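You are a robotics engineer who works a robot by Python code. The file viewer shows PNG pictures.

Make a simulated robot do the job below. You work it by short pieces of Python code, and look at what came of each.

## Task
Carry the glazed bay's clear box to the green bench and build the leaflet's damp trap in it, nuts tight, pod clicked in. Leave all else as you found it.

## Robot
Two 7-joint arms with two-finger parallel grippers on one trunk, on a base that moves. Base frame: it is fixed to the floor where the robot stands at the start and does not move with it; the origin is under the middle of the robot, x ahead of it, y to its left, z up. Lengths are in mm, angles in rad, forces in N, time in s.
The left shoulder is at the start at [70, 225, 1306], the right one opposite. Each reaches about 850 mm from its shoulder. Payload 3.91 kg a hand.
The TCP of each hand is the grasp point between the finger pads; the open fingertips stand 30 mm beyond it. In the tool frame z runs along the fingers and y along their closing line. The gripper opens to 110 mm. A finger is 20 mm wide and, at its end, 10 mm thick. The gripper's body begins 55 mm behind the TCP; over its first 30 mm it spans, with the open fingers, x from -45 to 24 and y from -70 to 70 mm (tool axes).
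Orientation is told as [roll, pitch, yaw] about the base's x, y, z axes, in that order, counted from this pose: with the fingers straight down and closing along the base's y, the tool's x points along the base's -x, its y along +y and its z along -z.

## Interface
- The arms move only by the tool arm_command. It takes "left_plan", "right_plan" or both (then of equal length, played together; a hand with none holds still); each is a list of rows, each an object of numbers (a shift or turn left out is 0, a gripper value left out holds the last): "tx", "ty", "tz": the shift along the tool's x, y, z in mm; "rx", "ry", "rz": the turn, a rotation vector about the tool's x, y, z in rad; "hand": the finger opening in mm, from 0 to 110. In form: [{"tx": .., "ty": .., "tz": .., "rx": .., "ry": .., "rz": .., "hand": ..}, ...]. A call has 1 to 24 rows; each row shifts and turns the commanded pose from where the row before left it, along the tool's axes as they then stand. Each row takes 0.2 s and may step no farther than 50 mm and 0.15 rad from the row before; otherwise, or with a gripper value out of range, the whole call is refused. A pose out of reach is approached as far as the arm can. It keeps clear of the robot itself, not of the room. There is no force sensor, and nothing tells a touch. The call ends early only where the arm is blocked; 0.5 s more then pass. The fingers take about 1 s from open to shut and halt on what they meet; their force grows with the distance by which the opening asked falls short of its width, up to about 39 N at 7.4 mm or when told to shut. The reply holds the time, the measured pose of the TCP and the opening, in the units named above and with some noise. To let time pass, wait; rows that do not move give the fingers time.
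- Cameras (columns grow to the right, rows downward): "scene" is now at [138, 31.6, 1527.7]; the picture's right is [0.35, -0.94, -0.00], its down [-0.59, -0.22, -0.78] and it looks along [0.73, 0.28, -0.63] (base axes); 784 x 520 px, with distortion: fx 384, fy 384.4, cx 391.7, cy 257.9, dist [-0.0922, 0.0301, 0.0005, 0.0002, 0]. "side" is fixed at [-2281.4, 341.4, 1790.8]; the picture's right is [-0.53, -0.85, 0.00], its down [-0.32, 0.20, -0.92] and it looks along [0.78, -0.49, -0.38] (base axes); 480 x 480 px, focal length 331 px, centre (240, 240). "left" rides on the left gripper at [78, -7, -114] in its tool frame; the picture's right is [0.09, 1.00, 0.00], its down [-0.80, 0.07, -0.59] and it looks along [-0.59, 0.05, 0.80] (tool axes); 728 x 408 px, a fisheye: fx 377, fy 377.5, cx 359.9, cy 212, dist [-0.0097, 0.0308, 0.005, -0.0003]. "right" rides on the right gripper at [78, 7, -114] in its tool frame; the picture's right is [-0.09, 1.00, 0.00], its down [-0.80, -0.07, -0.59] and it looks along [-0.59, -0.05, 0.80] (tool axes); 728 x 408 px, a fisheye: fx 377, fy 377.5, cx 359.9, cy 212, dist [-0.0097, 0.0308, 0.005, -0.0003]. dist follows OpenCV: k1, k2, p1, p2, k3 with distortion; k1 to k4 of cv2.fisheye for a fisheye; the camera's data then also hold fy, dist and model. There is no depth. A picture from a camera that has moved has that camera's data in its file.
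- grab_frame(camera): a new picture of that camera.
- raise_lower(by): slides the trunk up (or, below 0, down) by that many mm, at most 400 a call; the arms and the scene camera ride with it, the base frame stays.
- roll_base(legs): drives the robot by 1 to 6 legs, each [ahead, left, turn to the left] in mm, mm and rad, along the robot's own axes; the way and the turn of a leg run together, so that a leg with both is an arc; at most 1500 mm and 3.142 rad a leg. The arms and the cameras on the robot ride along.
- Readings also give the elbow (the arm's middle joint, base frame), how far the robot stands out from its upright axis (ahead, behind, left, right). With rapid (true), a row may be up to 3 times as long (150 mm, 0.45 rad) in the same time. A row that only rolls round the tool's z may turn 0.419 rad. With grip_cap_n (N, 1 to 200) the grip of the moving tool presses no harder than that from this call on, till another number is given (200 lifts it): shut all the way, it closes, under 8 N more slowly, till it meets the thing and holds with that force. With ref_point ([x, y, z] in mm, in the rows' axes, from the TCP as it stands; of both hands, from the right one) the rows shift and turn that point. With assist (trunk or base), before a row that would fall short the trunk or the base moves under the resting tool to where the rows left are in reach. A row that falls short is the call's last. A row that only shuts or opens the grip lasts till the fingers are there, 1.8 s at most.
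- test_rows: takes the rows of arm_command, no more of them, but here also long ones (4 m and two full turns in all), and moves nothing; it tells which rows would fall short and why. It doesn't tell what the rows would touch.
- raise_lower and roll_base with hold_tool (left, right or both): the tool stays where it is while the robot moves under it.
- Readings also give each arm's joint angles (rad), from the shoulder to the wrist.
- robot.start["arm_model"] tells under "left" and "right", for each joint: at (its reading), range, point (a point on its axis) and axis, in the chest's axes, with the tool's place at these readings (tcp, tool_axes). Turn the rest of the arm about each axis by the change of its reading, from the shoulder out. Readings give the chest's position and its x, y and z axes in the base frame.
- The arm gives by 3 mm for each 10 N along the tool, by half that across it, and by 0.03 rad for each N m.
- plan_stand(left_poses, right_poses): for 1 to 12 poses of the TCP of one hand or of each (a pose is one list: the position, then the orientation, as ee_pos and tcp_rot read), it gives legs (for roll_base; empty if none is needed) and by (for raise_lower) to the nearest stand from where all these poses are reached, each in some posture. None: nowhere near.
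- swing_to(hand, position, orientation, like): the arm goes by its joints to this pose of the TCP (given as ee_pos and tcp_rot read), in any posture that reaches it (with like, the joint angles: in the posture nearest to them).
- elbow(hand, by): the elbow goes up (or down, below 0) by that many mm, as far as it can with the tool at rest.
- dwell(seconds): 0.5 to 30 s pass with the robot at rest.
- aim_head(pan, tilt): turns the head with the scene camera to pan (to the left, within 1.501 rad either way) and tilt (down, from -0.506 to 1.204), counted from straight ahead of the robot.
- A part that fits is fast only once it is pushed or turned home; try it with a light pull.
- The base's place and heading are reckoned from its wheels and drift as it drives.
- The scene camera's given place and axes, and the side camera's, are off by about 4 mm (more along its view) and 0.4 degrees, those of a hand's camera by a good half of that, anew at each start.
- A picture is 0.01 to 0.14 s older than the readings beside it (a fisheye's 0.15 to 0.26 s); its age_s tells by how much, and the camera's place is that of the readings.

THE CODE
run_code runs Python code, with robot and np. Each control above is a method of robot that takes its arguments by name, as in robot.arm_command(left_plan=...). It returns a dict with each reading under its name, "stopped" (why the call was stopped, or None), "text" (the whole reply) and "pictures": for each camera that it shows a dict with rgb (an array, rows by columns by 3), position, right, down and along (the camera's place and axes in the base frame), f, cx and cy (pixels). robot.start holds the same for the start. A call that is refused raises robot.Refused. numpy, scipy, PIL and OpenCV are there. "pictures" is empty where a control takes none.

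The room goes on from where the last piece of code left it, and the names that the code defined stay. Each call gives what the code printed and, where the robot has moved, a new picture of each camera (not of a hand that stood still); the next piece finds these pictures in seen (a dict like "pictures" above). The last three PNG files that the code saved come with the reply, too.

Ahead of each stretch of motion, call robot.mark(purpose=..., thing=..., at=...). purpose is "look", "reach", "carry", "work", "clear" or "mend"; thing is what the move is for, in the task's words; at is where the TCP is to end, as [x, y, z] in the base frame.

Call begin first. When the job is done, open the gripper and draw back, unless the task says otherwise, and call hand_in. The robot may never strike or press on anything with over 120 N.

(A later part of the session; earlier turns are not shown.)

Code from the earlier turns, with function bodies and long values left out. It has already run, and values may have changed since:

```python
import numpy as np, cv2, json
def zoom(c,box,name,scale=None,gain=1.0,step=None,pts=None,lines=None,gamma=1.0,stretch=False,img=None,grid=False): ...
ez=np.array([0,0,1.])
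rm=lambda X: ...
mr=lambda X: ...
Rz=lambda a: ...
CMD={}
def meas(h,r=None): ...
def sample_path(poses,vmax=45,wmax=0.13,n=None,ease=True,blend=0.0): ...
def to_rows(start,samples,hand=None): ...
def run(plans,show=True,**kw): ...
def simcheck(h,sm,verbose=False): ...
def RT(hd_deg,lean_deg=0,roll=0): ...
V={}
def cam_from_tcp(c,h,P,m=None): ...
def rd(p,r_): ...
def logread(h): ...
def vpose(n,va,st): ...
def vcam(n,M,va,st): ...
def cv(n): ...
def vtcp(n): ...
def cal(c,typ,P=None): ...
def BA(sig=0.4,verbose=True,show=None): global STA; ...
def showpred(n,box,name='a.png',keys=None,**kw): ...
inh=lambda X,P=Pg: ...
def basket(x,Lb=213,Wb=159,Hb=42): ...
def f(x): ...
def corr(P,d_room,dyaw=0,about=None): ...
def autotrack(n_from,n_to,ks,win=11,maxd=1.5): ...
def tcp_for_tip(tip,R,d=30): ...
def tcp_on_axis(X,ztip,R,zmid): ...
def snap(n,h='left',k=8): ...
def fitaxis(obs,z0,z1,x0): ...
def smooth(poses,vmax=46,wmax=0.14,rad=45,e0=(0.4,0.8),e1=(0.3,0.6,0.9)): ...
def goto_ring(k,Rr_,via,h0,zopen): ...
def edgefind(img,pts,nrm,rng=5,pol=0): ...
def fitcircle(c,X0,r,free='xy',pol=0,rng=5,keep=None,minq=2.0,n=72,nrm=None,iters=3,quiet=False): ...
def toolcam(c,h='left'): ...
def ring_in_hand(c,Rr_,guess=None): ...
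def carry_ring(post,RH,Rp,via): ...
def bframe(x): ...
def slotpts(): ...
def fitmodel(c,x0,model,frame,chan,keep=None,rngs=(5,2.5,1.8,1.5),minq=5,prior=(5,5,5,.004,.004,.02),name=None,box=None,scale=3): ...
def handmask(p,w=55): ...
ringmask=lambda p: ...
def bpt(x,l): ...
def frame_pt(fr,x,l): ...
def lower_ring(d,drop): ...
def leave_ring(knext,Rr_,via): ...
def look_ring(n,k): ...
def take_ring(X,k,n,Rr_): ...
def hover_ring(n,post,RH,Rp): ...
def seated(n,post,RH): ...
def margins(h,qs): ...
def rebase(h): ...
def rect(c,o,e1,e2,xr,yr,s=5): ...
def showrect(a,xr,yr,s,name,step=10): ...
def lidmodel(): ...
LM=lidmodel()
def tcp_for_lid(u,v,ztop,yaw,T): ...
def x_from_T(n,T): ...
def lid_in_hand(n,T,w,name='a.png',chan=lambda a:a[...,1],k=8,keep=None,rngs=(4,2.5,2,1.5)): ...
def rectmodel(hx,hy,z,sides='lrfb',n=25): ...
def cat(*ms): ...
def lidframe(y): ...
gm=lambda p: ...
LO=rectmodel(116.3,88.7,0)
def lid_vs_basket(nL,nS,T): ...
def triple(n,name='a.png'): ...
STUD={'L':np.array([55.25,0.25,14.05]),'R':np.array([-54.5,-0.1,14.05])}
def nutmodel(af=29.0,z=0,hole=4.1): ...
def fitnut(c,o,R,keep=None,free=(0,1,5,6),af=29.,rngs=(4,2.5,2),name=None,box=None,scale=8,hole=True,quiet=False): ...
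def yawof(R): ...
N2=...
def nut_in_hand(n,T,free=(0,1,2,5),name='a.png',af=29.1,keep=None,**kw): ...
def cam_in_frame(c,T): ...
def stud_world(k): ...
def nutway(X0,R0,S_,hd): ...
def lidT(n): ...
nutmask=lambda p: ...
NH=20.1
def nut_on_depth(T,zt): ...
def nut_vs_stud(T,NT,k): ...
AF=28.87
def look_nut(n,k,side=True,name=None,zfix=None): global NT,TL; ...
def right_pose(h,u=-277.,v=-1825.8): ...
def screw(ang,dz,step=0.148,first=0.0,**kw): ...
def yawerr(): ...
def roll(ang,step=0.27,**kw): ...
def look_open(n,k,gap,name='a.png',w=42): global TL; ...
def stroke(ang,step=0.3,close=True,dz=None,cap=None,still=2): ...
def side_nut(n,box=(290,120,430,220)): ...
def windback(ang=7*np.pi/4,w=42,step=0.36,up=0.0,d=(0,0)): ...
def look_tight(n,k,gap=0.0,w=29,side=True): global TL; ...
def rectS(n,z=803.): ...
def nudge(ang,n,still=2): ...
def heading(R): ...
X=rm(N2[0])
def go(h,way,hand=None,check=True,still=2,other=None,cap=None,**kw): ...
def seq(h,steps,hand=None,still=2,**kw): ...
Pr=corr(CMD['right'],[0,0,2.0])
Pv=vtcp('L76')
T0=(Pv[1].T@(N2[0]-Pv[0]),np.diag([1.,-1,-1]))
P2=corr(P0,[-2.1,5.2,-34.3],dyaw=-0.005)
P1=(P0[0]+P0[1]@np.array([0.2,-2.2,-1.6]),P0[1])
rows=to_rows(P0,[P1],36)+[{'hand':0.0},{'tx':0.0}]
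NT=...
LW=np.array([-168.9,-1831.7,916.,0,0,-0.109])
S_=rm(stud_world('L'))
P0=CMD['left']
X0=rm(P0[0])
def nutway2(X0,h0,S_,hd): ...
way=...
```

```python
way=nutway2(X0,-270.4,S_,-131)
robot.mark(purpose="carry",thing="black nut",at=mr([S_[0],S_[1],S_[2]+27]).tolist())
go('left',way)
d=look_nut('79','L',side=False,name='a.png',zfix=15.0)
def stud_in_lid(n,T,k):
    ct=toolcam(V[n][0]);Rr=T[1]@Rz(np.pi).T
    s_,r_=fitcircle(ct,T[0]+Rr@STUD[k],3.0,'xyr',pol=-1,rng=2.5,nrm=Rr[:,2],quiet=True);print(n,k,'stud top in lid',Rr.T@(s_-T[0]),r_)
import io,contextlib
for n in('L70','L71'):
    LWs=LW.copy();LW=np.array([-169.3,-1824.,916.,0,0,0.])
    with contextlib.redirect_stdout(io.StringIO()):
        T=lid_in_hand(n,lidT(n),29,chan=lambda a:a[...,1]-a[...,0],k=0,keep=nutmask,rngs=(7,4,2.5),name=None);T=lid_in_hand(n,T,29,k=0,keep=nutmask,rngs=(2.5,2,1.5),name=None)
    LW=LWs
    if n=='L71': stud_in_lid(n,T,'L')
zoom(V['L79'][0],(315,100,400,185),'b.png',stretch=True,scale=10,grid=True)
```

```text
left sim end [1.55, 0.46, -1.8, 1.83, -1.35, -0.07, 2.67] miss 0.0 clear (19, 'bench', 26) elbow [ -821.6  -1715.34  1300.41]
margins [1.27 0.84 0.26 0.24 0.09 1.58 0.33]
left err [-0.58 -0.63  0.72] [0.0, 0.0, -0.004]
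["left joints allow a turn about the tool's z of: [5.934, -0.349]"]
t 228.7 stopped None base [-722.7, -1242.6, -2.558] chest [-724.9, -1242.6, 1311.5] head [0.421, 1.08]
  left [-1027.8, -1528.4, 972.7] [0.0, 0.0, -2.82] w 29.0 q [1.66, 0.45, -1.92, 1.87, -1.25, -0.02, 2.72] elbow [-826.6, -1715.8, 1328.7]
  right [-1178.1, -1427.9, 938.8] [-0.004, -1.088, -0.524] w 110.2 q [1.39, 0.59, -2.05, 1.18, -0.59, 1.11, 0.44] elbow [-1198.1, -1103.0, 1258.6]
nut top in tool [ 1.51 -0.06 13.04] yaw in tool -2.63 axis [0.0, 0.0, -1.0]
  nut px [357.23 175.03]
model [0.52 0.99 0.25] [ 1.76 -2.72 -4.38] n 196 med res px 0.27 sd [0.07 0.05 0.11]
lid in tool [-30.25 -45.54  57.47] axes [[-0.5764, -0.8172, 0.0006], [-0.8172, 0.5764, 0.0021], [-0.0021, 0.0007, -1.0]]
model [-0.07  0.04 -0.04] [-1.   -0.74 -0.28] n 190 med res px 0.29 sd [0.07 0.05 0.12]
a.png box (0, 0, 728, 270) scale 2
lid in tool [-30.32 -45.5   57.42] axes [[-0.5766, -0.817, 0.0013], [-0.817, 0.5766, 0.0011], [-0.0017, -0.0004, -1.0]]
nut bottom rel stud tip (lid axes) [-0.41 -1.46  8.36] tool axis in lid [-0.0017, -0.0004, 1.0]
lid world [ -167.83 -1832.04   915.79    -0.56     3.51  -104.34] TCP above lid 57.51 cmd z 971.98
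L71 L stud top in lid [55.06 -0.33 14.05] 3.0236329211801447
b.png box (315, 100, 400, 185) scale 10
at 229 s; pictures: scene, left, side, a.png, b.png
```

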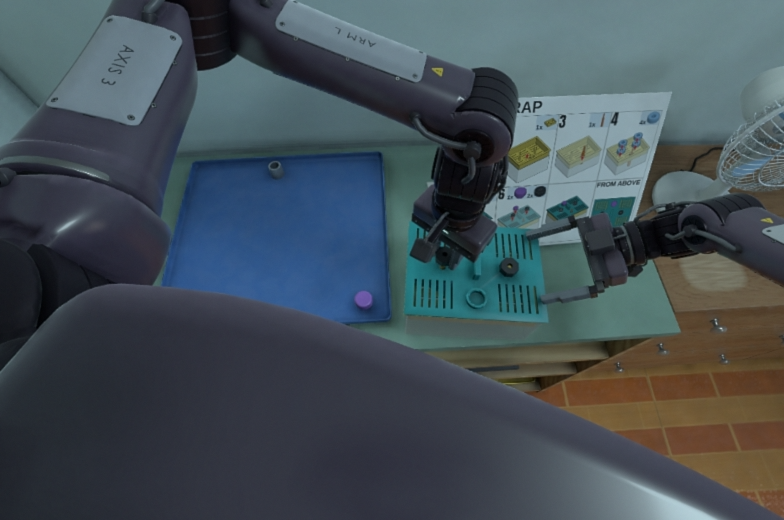

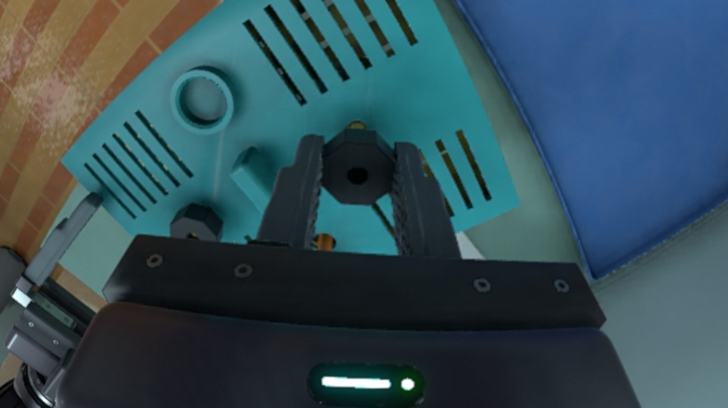

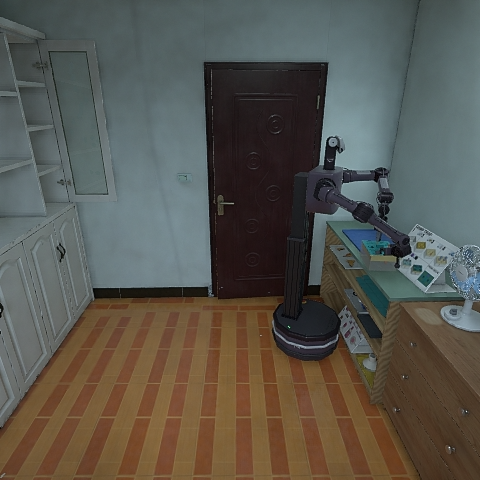

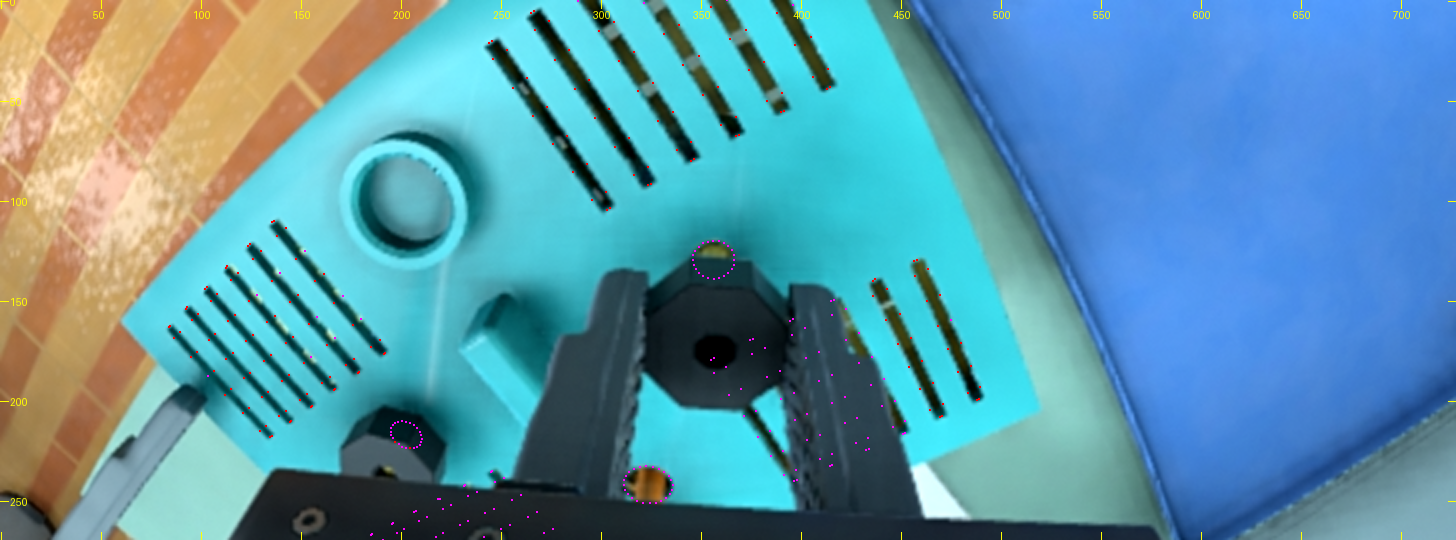

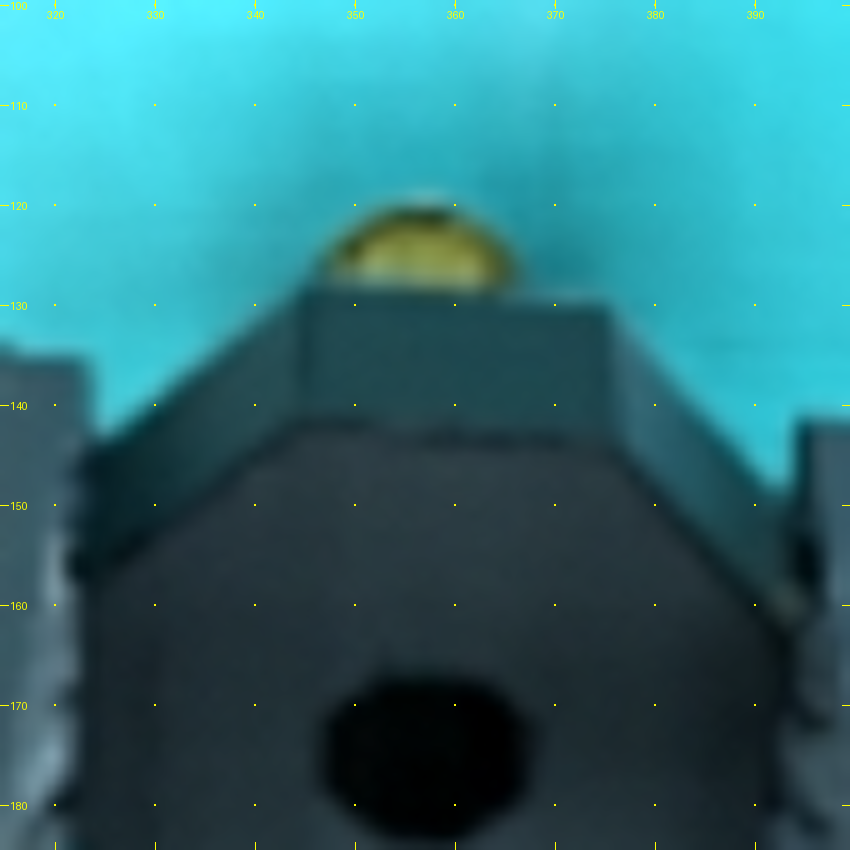

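```python
STUD['L']=np.array([55.0,-0.3,14.05]);LW=np.array([-168.5,-1832.,916.,0,0,-0.105])
P0=CMD['left'];P1=corr(P0,[0.3,0.85,-6.0])
seq('left',[(P1,2)])
d=look_nut('80','L',side=False,zfix=15.0)
```

```text
left err [-1.07 -0.71  1.02] [-0.001, -0.0, -0.004]
["left joints allow a turn about the tool's z of: [5.934, -0.349]"]
t 229.5 stopped None base [-722.7, -1242.6, -2.558] chest [-725.1, -1242.4, 1311.5] head [0.421, 1.08]
  left [-1027.6, -1527.9, 967.0] [0.001, 0.0, -2.82] w 29.0 q [1.64, 0.44, -1.92, 1.86, -1.24, -0.03, 2.71] elbow [-829.3, -1711.0, 1325.7]
  right [-1178.2, -1427.8, 938.8] [-0.004, -1.088, -0.524] w 110.2 q [1.39, 0.59, -2.05, 1.18, -0.59, 1.11, 0.44] elbow [-1197.1, -1102.2, 1252.6]
nut top in tool [ 0.47 -0.01 14.58] yaw in tool 0.01 axis [0.0, 0.0, -1.0]
  nut px [357.17 175.28]
model [ 0.81 -1.83  0.43] [ 3.23 -2.12 -1.01] n 200 med res px 0.26 sd [0.06 0.05 0.11]
lid in tool [-31.62 -45.97  51.29] axes [[-0.576, -0.8174, -0.0013], [-0.8174, 0.576, 0.0036], [-0.0022, 0.0031, -1.0]]
model [-0.06  0.03 -0.06] [-1.26 -0.81 -0.06] n 199 med res px 0.31 sd [0.07 0.05 0.11]
lid in tool [-31.68 -45.95  51.23] axes [[-0.5761, -0.8174, -0.0005], [-0.8174, 0.5761, 0.0023], [-0.0016, 0.0017, -1.0]]
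nut bottom rel stud tip (lid axes) [ 0.92 -0.07  2.17] tool axis in lid [-0.0016, 0.0017, 1.0]
lid world [ -169.37 -1830.25   915.63     0.75     3.45  -103.94] TCP above lid 51.32 cmd z 965.98
at 230 s; pictures: scene, left, side
```

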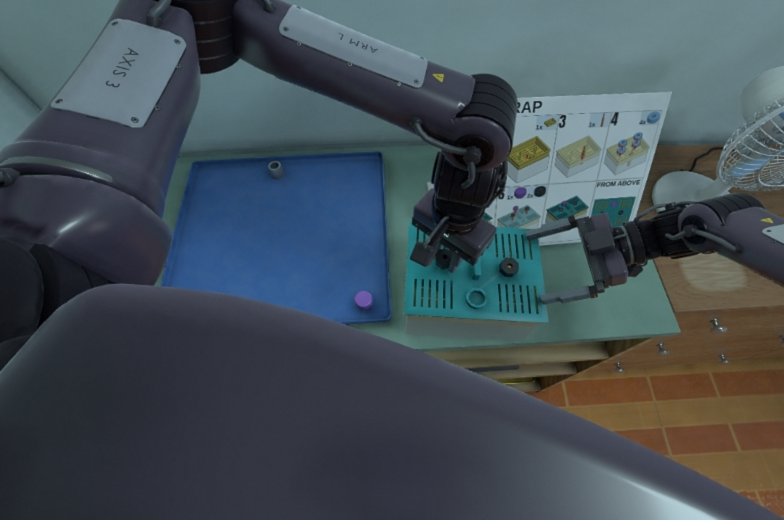

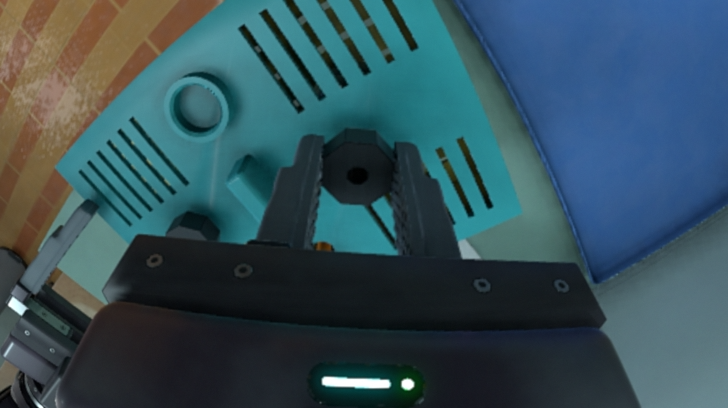

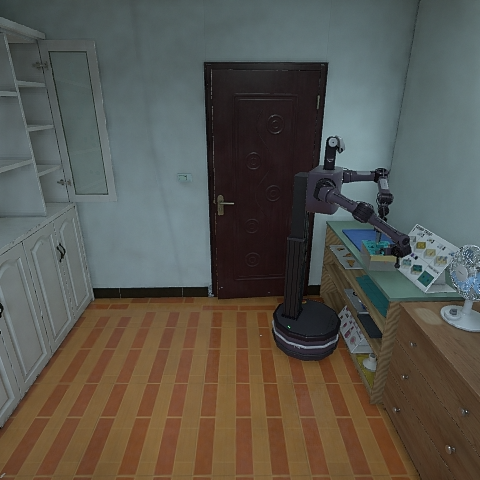

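```python
P0=CMD['left'];P1=corr(P0,[-0.8,0.1,-1.5]);P2=corr(P0,[-0.8,0.1,-12.3])
seq('left',[(P1,1),(P2,4)],still=3)
d=look_nut('81','L',side=False,zfix=15.0)
```

```text
left err [-1.03 -0.1   3.42] [-0.002, 0.002, -0.004]
["left joints allow a turn about the tool's z of: [5.934, -0.349]"]
t 231.2 stopped None base [-722.7, -1242.6, -2.558] chest [-724.7, -1242.2, 1311.5] head [0.421, 1.08]
  left [-1028.2, -1526.8, 957.1] [0.001, -0.002, -2.82] w 29.0 q [1.62, 0.44, -1.93, 1.85, -1.23, -0.05, 2.7] elbow [-828.2, -1712.4, 1319.3]
  right [-1178.1, -1427.8, 938.8] [-0.004, -1.088, -0.524] w 110.2 q [1.39, 0.59, -2.05, 1.18, -0.59, 1.12, 0.44] elbow [-1197.1, -1102.2, 1252.6]
nut top in tool [-0.49  0.05 15.93] yaw in tool 0.3 axis [0.0, 0.0, -1.0]
  nut px [357.12 175.6 ]
model [ 0.43 -0.55  0.02] [ 1.58 -0.71  1.01] n 196 med res px 0.27 sd [0.07 0.05 0.1 ]
lid in tool [-31.55 -45.18  41.97] axes [[-0.5758, -0.8176, -0.0029], [-0.8176, 0.5758, 0.0026], [-0.0005, 0.0039, -1.0]]
model [-0.1   0.03  0.06] [-0.15 -2.35 -0.16] n 194 med res px 0.31 sd [0.06 0.05 0.1 ]
lid in tool [-31.65 -45.15  42.03] axes [[-0.5759, -0.8175, -0.0006], [-0.8175, 0.5759, 0.0025], [-0.0017, 0.0019, -1.0]]
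nut bottom rel stud tip (lid axes) [ 0.18  0.24 -7.03] tool axis in lid [-0.0017, 0.0019, 1.0]
lid world [ -168.67 -1831.41   915.93     0.21     3.36  -105.86] TCP above lid 42.12 cmd z 953.68
at 231 s; pictures: scene, left, side
```

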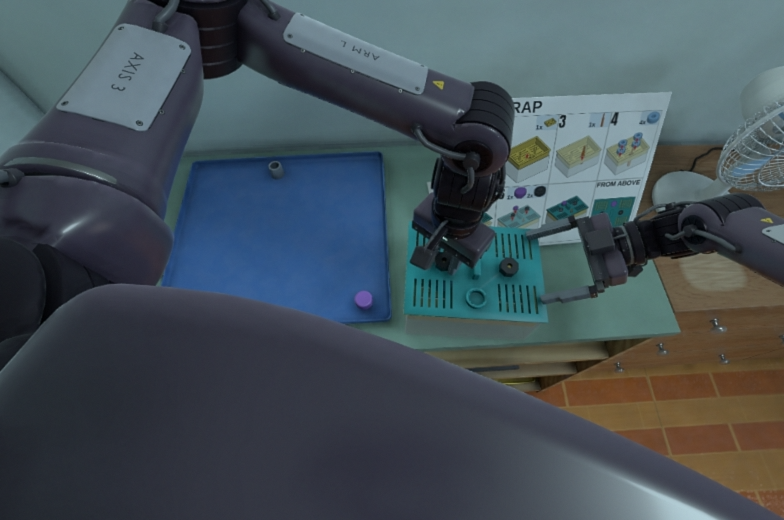

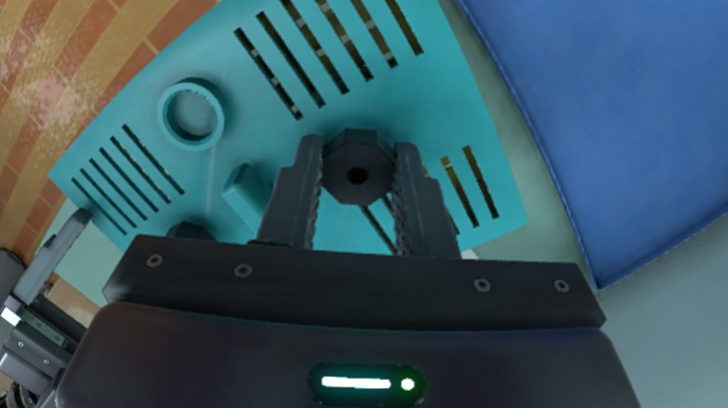

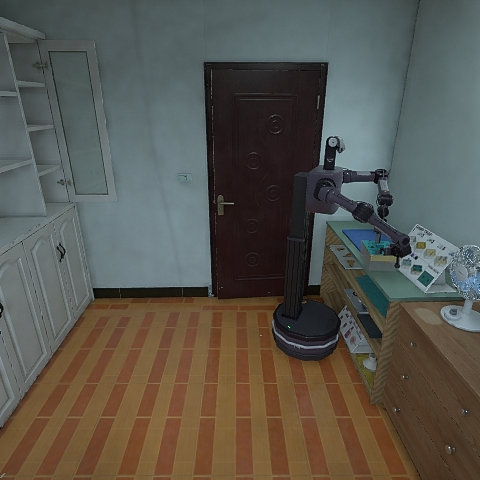

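```python
robot.mark(purpose="work",thing="black nut (screw it down)",at=(CMD['left'][0]-ez*5).tolist())
print(robot.test_rows(left_plan=[{'rz':5.6}])['text'])
stroke(5.6,close=False,dz=0.3,still=2)
d=look_nut('82','L',side=False,zfix=15.0)
```

```text
every row is in reach
left err [ 0.57 -0.8   1.22] [-0.001, -0.001, 0.001]
["left joints allow a turn about the tool's z of: [0.349, -5.934]"]
t 235.7 stopped None base [-722.6, -1242.6, -2.558] chest [-724.3, -1242.5, 1309.1] head [0.421, 1.08]
  left [-1026.6, -1527.5, 954.6] [0.001, 0.0, -2.132] w 29.0 q [1.96, 0.24, -2.34, 1.9, -0.83, 0.16, -2.71] elbow [-857.1, -1664.9, 1410.0]
  right [-1178.1, -1425.7, 938.1] [-0.004, -1.088, -0.524] w 110.2 q [1.39, 0.59, -2.05, 1.19, -0.59, 1.12, 0.44] elbow [-1196.2, -1100.6, 1253.6]
nut top in tool [ 0.12 -0.1  15.17] yaw in tool -0.34 axis [0.0, 0.0, -1.0]
  nut px [356.87 175.26]
model [ 0.31 -0.22  0.5 ] [-1.36 -2.57  3.15] n 224 med res px 0.2 sd [0.06 0.04 0.1 ]
lid in tool [  4.6  -54.85  39.83] axes [[0.0768, -0.997, 0.0005], [-0.997, -0.0768, 0.0011], [-0.0011, -0.0006, -1.0]]
model [-0.07 -0.04 -0.02] [0.82 0.52 1.06] n 228 med res px 0.22 sd [0.05 0.04 0.08]
lid in tool [  4.53 -54.89  39.81] axes [[0.0779, -0.997, 0.0], [-0.997, -0.0779, 0.0019], [-0.0019, -0.0002, -1.0]]
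nut bottom rel stud tip (lid axes) [-0.05  0.27 -9.23] tool axis in lid [-0.0019, -0.0002, 1.0]
lid world [ -168.75 -1831.75   915.52    -2.04     0.52  -109.22] TCP above lid 39.92 cmd z 953.38
at 236 s; pictures: scene, left, side
```

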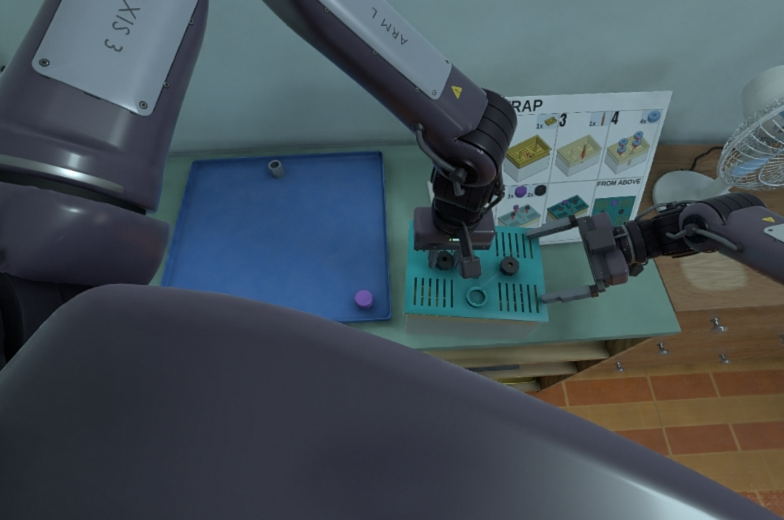

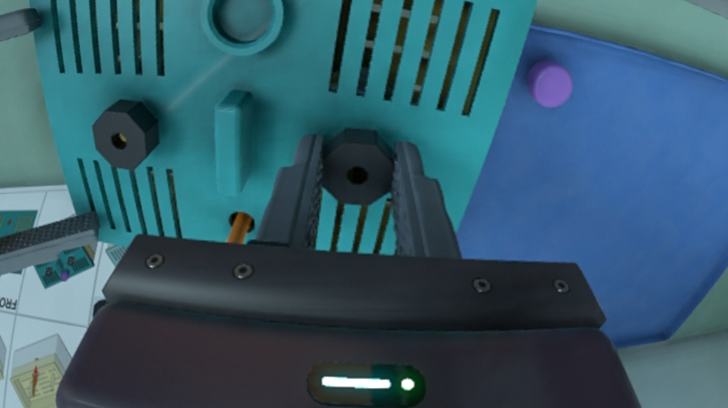

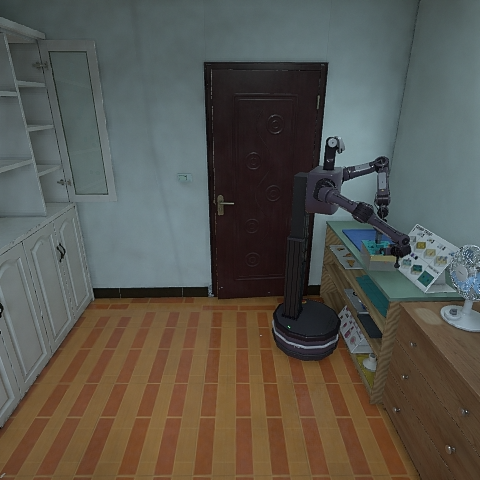

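```python
windback()
stroke(5.498,dz=1.75,still=2)
look_tight('83','L',gap=2.6,side=False)
```

```text
left err [-1.83 -1.6   1.22] [-0.005, -0.001, -0.001]
["left joints allow a turn about the tool's z of: [5.934, -0.349]"]
t 240.2 stopped None base [-722.7, -1242.6, -2.558] chest [-726.3, -1241.6, 1311.3] head [0.421, 1.08]
  left [-1029.0, -1528.3, 954.6] [0.005, 0.0, -2.92] w 42.0 q [1.58, 0.44, -1.89, 1.83, -1.27, -0.08, 2.59] elbow [-824.8, -1714.1, 1307.3]
  right [-1177.2, -1427.5, 938.7] [-0.004, -1.088, -0.524] w 110.2 q [1.4, 0.59, -2.07, 1.2, -0.54, 1.12, 0.47] elbow [-1198.4, -1101.2, 1258.5]
left err [-2.03 -3.2   1.17] [-0.001, -0.0, -0.007]
["left joints allow a turn about the tool's z of: [0.349, -5.934]"]
t 245.8 stopped None base [-722.7, -1242.6, -2.558] chest [-726.0, -1242.2, 1309.4] head [0.421, 1.08]
  left [-1029.2, -1529.9, 952.8] [0.001, -0.001, -2.14] w 28.7 q [1.94, 0.25, -2.33, 1.9, -0.84, 0.14, -2.73] elbow [-854.3, -1670.1, 1404.2]
  right [-1177.2, -1427.7, 938.6] [-0.004, -1.088, -0.524] w 110.2 q [1.4, 0.6, -2.07, 1.2, -0.54, 1.12, 0.48] elbow [-1201.0, -1100.7, 1257.7]
nut in tool [ 0.62 -0.1  14.42] twist in fingers -1.0 deg | nut yaw on lid (mod 45) 5.2 | width 28.7 | yaw err mrad -6.6 | tips above lid 7.1
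lid world [ -168.65 -1831.25   916.93    -2.76     1.67  -110.66]
a.png box (295, 115, 420, 230) scale 8
at 246 s; pictures: scene, side, a.png
```

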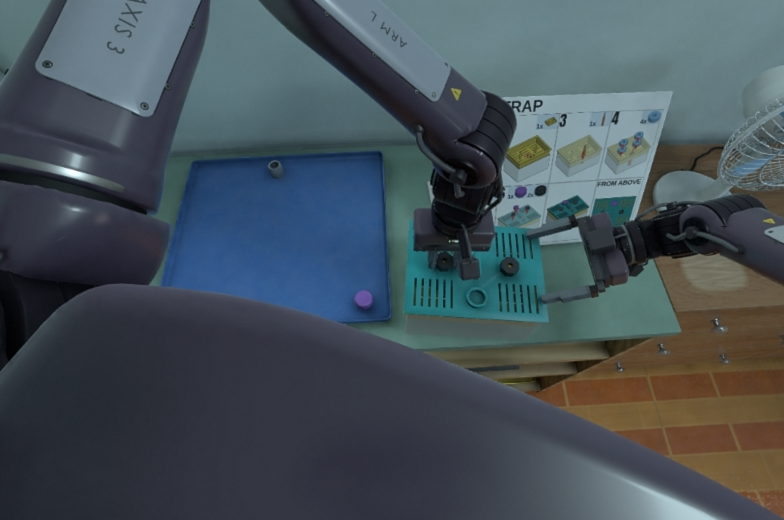

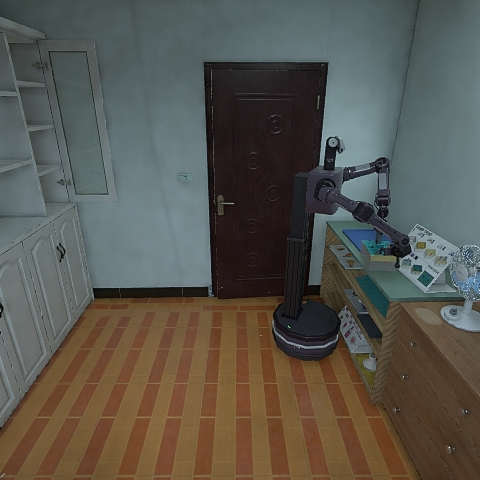

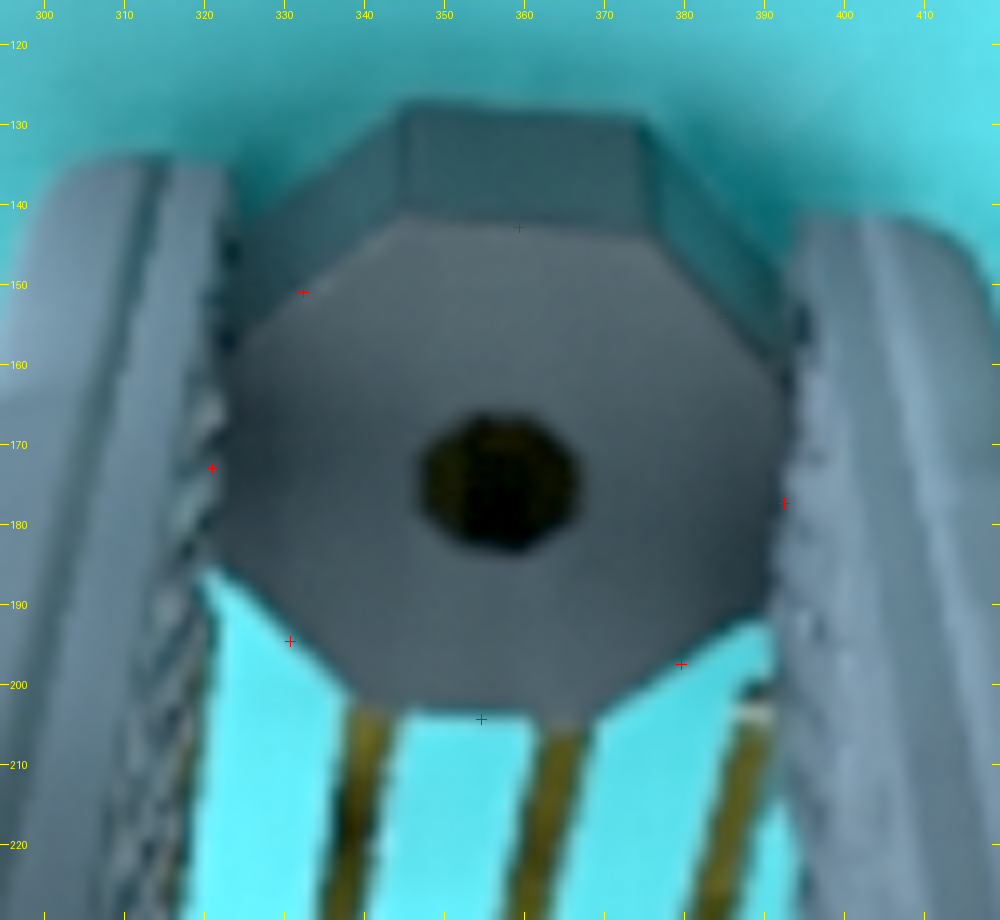

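```python
windback()
stroke(5.498,dz=1.75,still=2)
look_tight('84','L',gap=0.8,side=False)
```

```text
left err [ 0.47 -1.8   1.27] [-0.005, -0.002, -0.001]
["left joints allow a turn about the tool's z of: [5.934, -0.349]"]
t 250.3 stopped None base [-722.7, -1242.6, -2.558] chest [-725.9, -1241.9, 1309.3] head [0.421, 1.08]
  left [-1026.7, -1528.5, 952.9] [0.005, 0.001, -2.92] w 41.7 q [1.56, 0.45, -1.87, 1.83, -1.29, -0.09, 2.58] elbow [-826.8, -1715.0, 1301.7]
  right [-1177.3, -1427.6, 938.7] [-0.004, -1.088, -0.524] w 110.2 q [1.41, 0.6, -2.08, 1.2, -0.53, 1.12, 0.49] elbow [-1200.6, -1102.5, 1259.4]
left err [-0.63 -1.8   0.92] [-0.003, -0.001, -0.006]
["left joints allow a turn about the tool's z of: [0.349, -5.934]"]
t 255.9 stopped None base [-722.7, -1242.6, -2.558] chest [-726.7, -1242.3, 1309.7] head [0.421, 1.08]
  left [-1027.8, -1528.5, 950.8] [0.002, -0.002, -2.14] w 28.7 q [1.96, 0.23, -2.35, 1.9, -0.81, 0.15, -2.71] elbow [-855.9, -1666.0, 1403.7]
  right [-1177.4, -1427.3, 938.7] [-0.005, -1.09, -0.526] w 110.2 q [1.4, 0.6, -2.04, 1.19, -0.6, 1.11, 0.44] elbow [-1201.0, -1099.5, 1253.1]
nut in tool [-0.88 -0.08 14.5 ] twist in fingers -1.0 deg | nut yaw on lid (mod 45) 5.4 | width 28.7 | yaw err mrad -6.4 | tips above lid 5.4
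lid world [ -168.11 -1831.55   916.07    -2.01    -0.3   -112.58]
a.png box (295, 115, 420, 230) scale 8
at 256 s; pictures: scene, side, a.png
```

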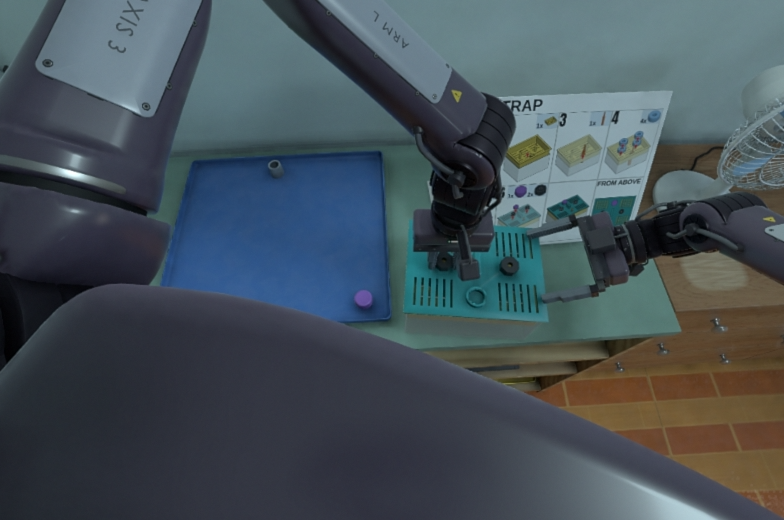

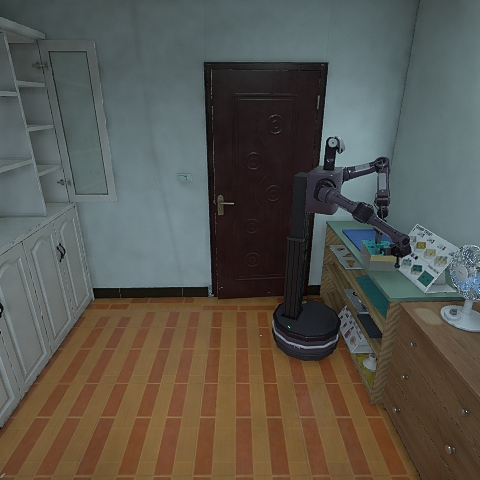

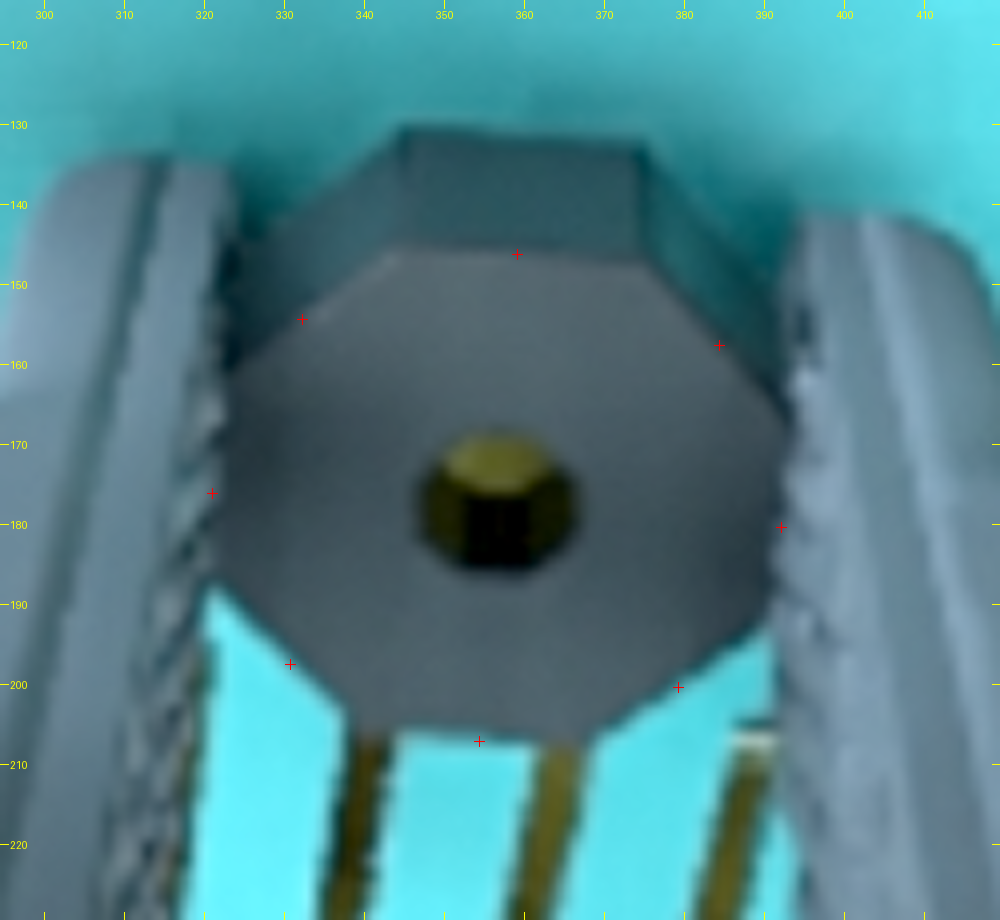

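```python
windback(6*np.pi/4)
robot.mark(purpose="work",thing="black nut (tighten)",at=(CMD['left'][0]-ez*1.1).tolist())
P0=CMD['left'];ws=[0.14]+[0.28]*9+[0.22,0.17,0.14,0.12,0.1,0.08]
rows=[{'rz':a} for a in ws];rows[0]['tz']=0.7;rows[12]['tz']=0.4;print(sum(ws))
r=run({'left':([{'hand':0.0}]+rows+[{'tx':0.0}]*2,[(P0[0]-ez*1.1,P0[1]@Rz(sum(ws)))])},grip_cap_n=200)
look_tight('85','L',gap=0.0,side=False)
```

```text
left err [ 0.07 -3.5   0.42] [-0.003, 0.001, -0.002]
["left joints allow a turn about the tool's z of: [5.061, -1.222]"]
t 260.2 stopped None base [-722.7, -1242.6, -2.558] chest [-726.0, -1242.4, 1309.8] head [0.421, 1.08]
  left [-1027.1, -1530.2, 950.3] [0.003, 0.001, 2.577] w 41.9 q [1.55, 0.45, -1.86, 1.83, -1.28, -0.1, 1.79] elbow [-825.2, -1712.6, 1300.5]
  right [-1177.2, -1427.5, 938.7] [-0.002, -1.089, -0.522] w 110.2 q [1.4, 0.6, -2.05, 1.19, -0.58, 1.12, 0.45] elbow [-1199.6, -1104.5, 1255.5]
3.49
left err [-1.03 -2.4   0.42] [-0.002, 0.005, 0.006]
["left joints allow a turn about the tool's z of: [1.571, -4.712]"]
t 264.5 stopped None base [-722.7, -1242.6, -2.558] chest [-726.1, -1242.4, 1309.5] head [0.421, 1.08]
  left [-1028.2, -1529.1, 949.2] [-0.005, 0.001, -0.905] w 28.7 q [1.89, 0.28, -2.28, 1.89, -0.9, 0.11, -1.53] elbow [-852.7, -1681.8, 1388.3]
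  right [-1177.4, -1427.4, 938.6] [-0.002, -1.089, -0.522] w 110.2 q [1.4, 0.6, -2.05, 1.19, -0.58, 1.12, 0.45] elbow [-1198.3, -1099.2, 1256.7]
nut in tool [-0.14 -0.09 13.51] twist in fingers 0.3 deg | nut yaw on lid (mod 45) 30.4 | width 28.7 | yaw err mrad 6.2 | tips above lid 3.6
lid world [ -167.93 -1830.76   916.47     0.08     1.9   -124.43]
a.png box (295, 115, 420, 230) scale 8
at 265 s; pictures: scene, left, side, a.png
```

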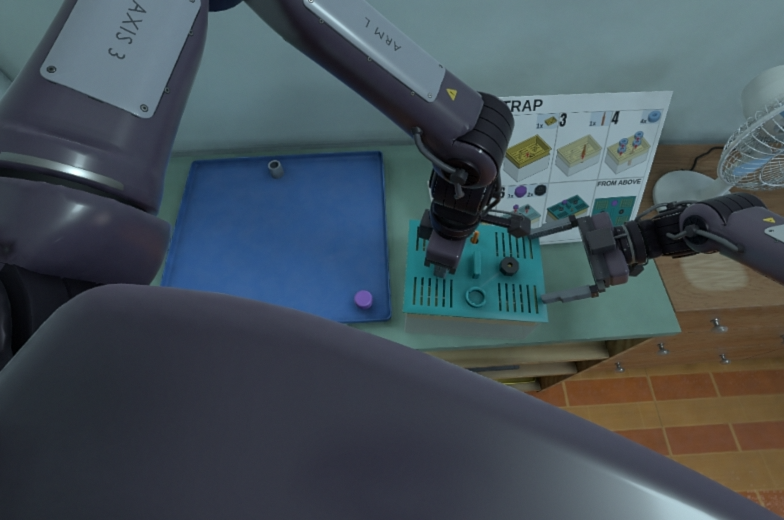

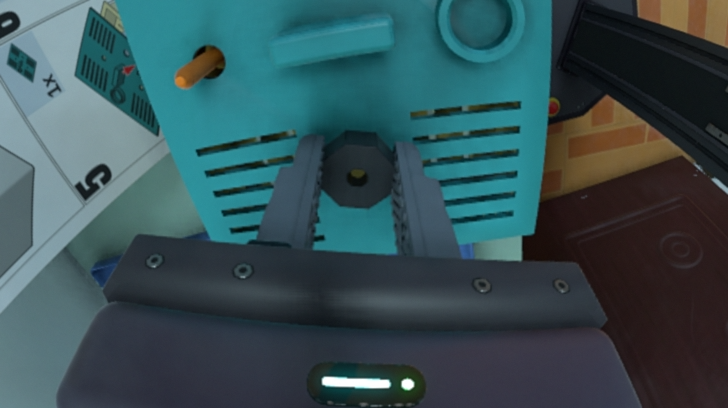

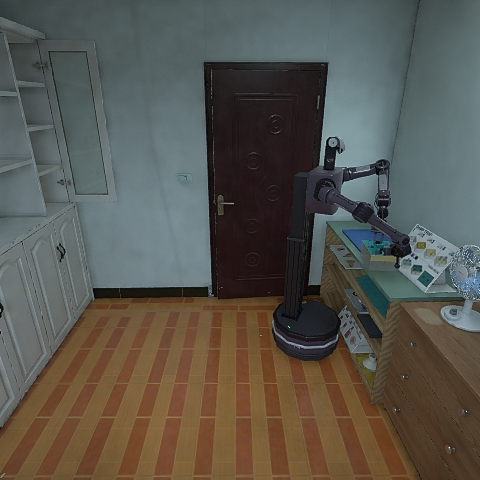

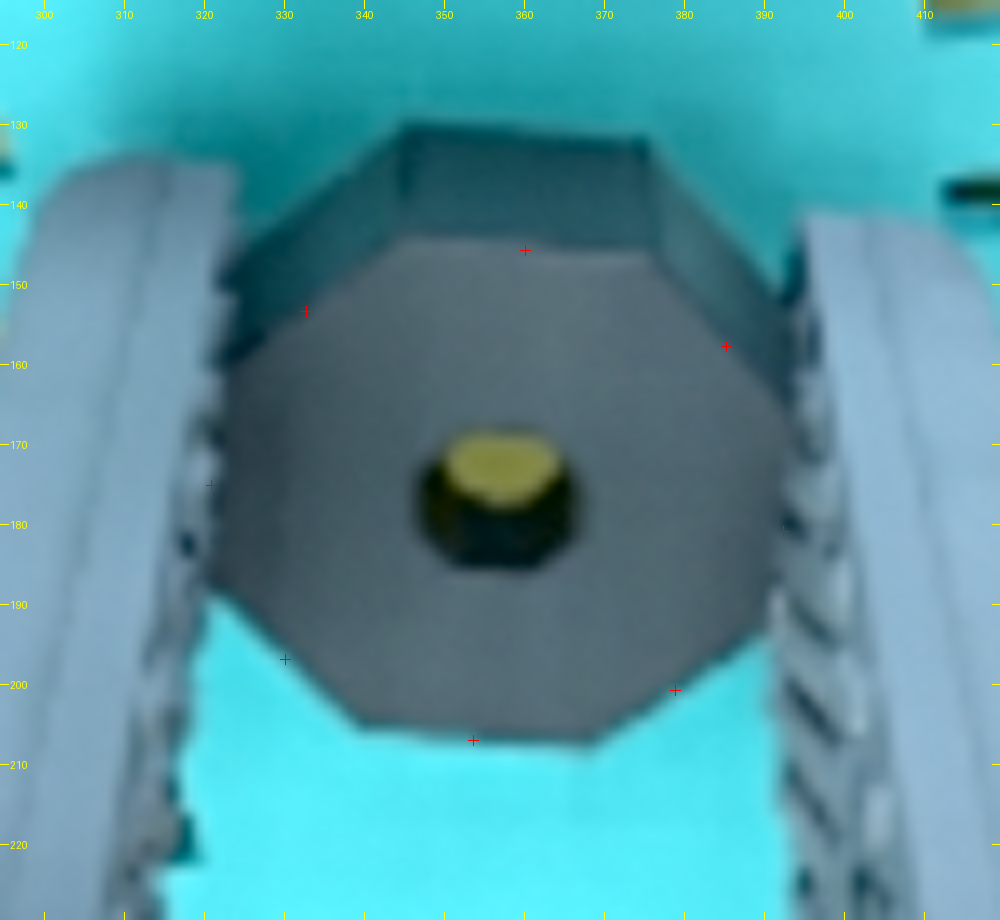

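```python
Pr=corr(CMD['right'],[0.5,0,-2.0]);P0=CMD['left']
rowsL=[{'tx':0.0}]+[{'rz':0.07}]*5+[{'tx':0.0}]*2
r=run({'left':(rowsL,[(P0[0],P0[1]@Rz(0.35))]),'right':(to_rows(CMD['right'],[Pr]),[Pr])})
LW=np.array([-168.3,-1831.,916.,0,0,-0.12])
look_tight('86','L',gap=0.0,side=False)
```

```text
left err [-1.13 -2.4   0.42] [-0.0, 0.004, 0.013]
right err [ 0.15 -1.31  5.89] [-0.008, -0.01, 0.004]
["left joints allow a turn about the tool's z of: [1.222, -5.061]", "right joints allow a turn about the tool's z of: [3.142, -4.189]"]
t 266.2 stopped None base [-722.7, -1242.6, -2.558] chest [-726.9, -1242.4, 1310.7] head [0.421, 1.08]
  left [-1028.3, -1529.1, 949.2] [-0.004, 0.001, -1.248] w 28.7 q [1.89, 0.28, -2.28, 1.88, -0.89, 0.11, -1.87] elbow [-851.5, -1682.0, 1390.2]
  right [-1177.2, -1427.6, 938.5] [-0.003, -1.095, -0.523] w 110.2 q [1.39, 0.59, -2.05, 1.18, -0.57, 1.12, 0.45] elbow [-1200.2, -1102.6, 1256.1]
nut in tool [-0.08 -0.16 13.42] twist in fingers -0.2 deg | nut yaw on lid (mod 45) 11.2 | width 28.7 | yaw err mrad 13.2 | tips above lid 3.5
lid world [ -167.95 -1831.56   916.33     0.36     2.85  -122.52]
a.png box (295, 115, 420, 230) scale 8
at 266 s; pictures: scene, left, side, a.png
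```

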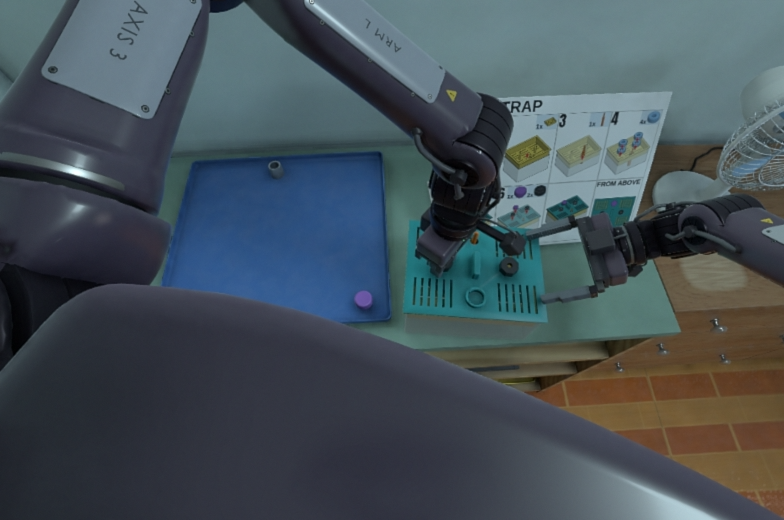

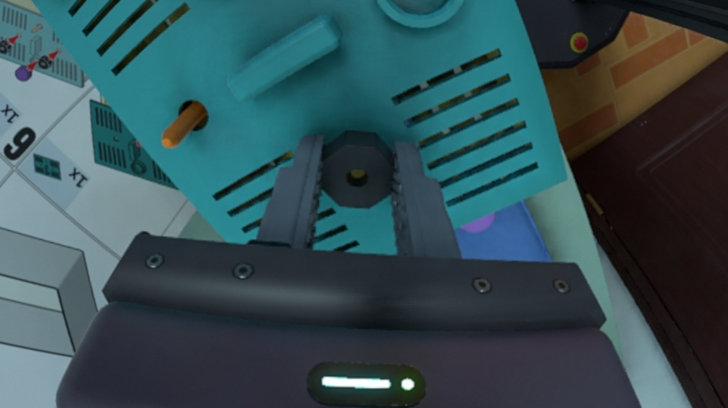

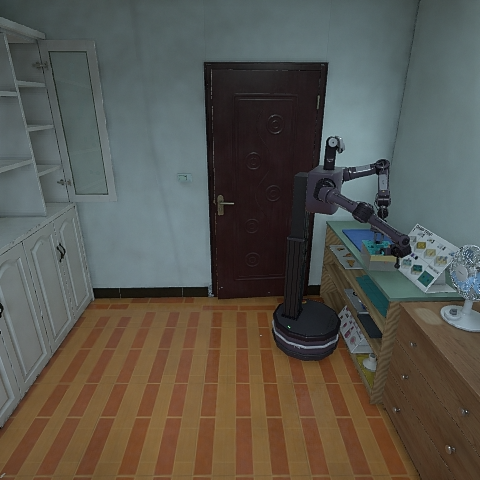

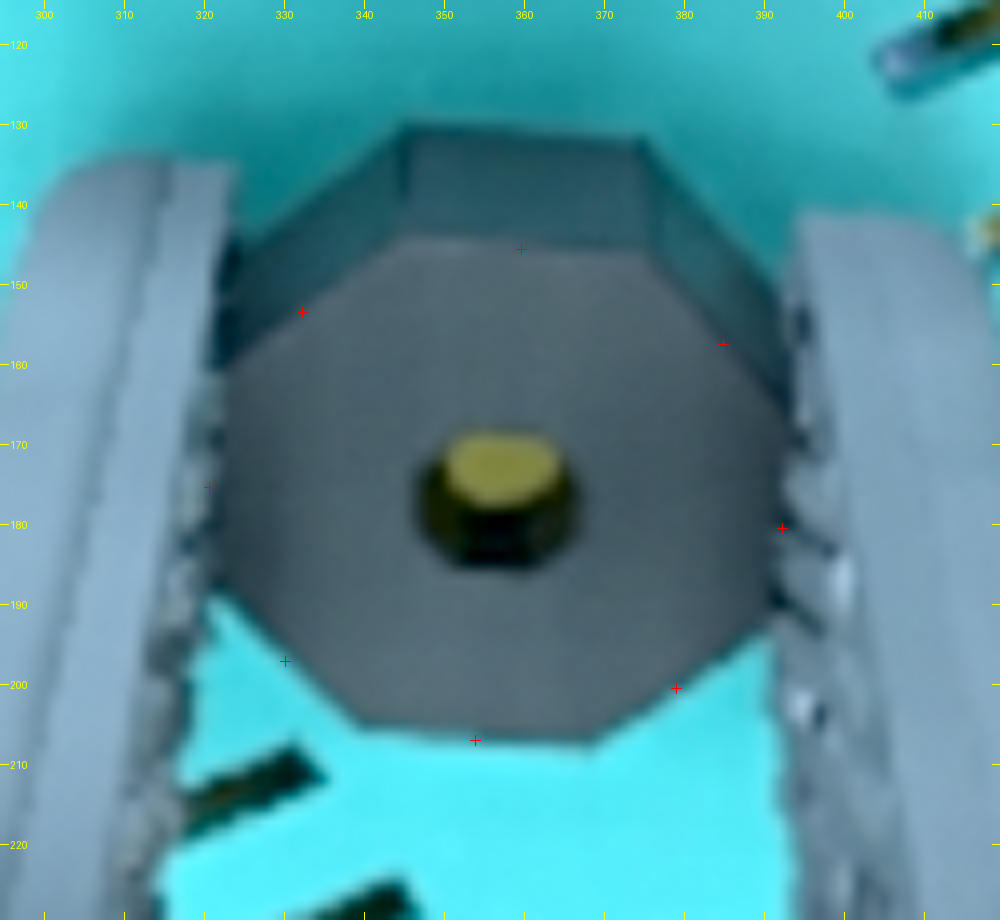

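```python
nudge(0.36,6)
look_tight('87','L',gap=0.0,side=False)
```

```text
left err [-1.13 -2.5   0.32] [0.001, 0.003, 0.013]
["left joints allow a turn about the tool's z of: [0.873, -5.411]"]
t 267.9 stopped None base [-722.7, -1242.6, -2.558] chest [-727.0, -1242.6, 1311.1] head [0.421, 1.08]
  left [-1028.3, -1529.2, 949.1] [-0.003, 0.001, -1.608] w 28.7 q [1.88, 0.28, -2.28, 1.88, -0.89, 0.11, -2.23] elbow [-851.5, -1682.0, 1390.2]
  right [-1176.7, -1427.4, 938.5] [-0.005, -1.094, -0.523] w 110.2 q [1.39, 0.59, -2.05, 1.19, -0.57, 1.12, 0.45] elbow [-1197.1, -1103.2, 1256.8]
nut in tool [ 0.02 -0.31 13.35] twist in fingers 1.3 deg | nut yaw on lid (mod 45) 34.4 | width 28.7 | yaw err mrad 13.2 | tips above lid 3.5
lid world [ -166.52 -1830.43   916.69    -0.03     0.25  -127.09]
a.png box (295, 115, 420, 230) scale 8
at 268 s; pictures: scene, left, side, a.png
```

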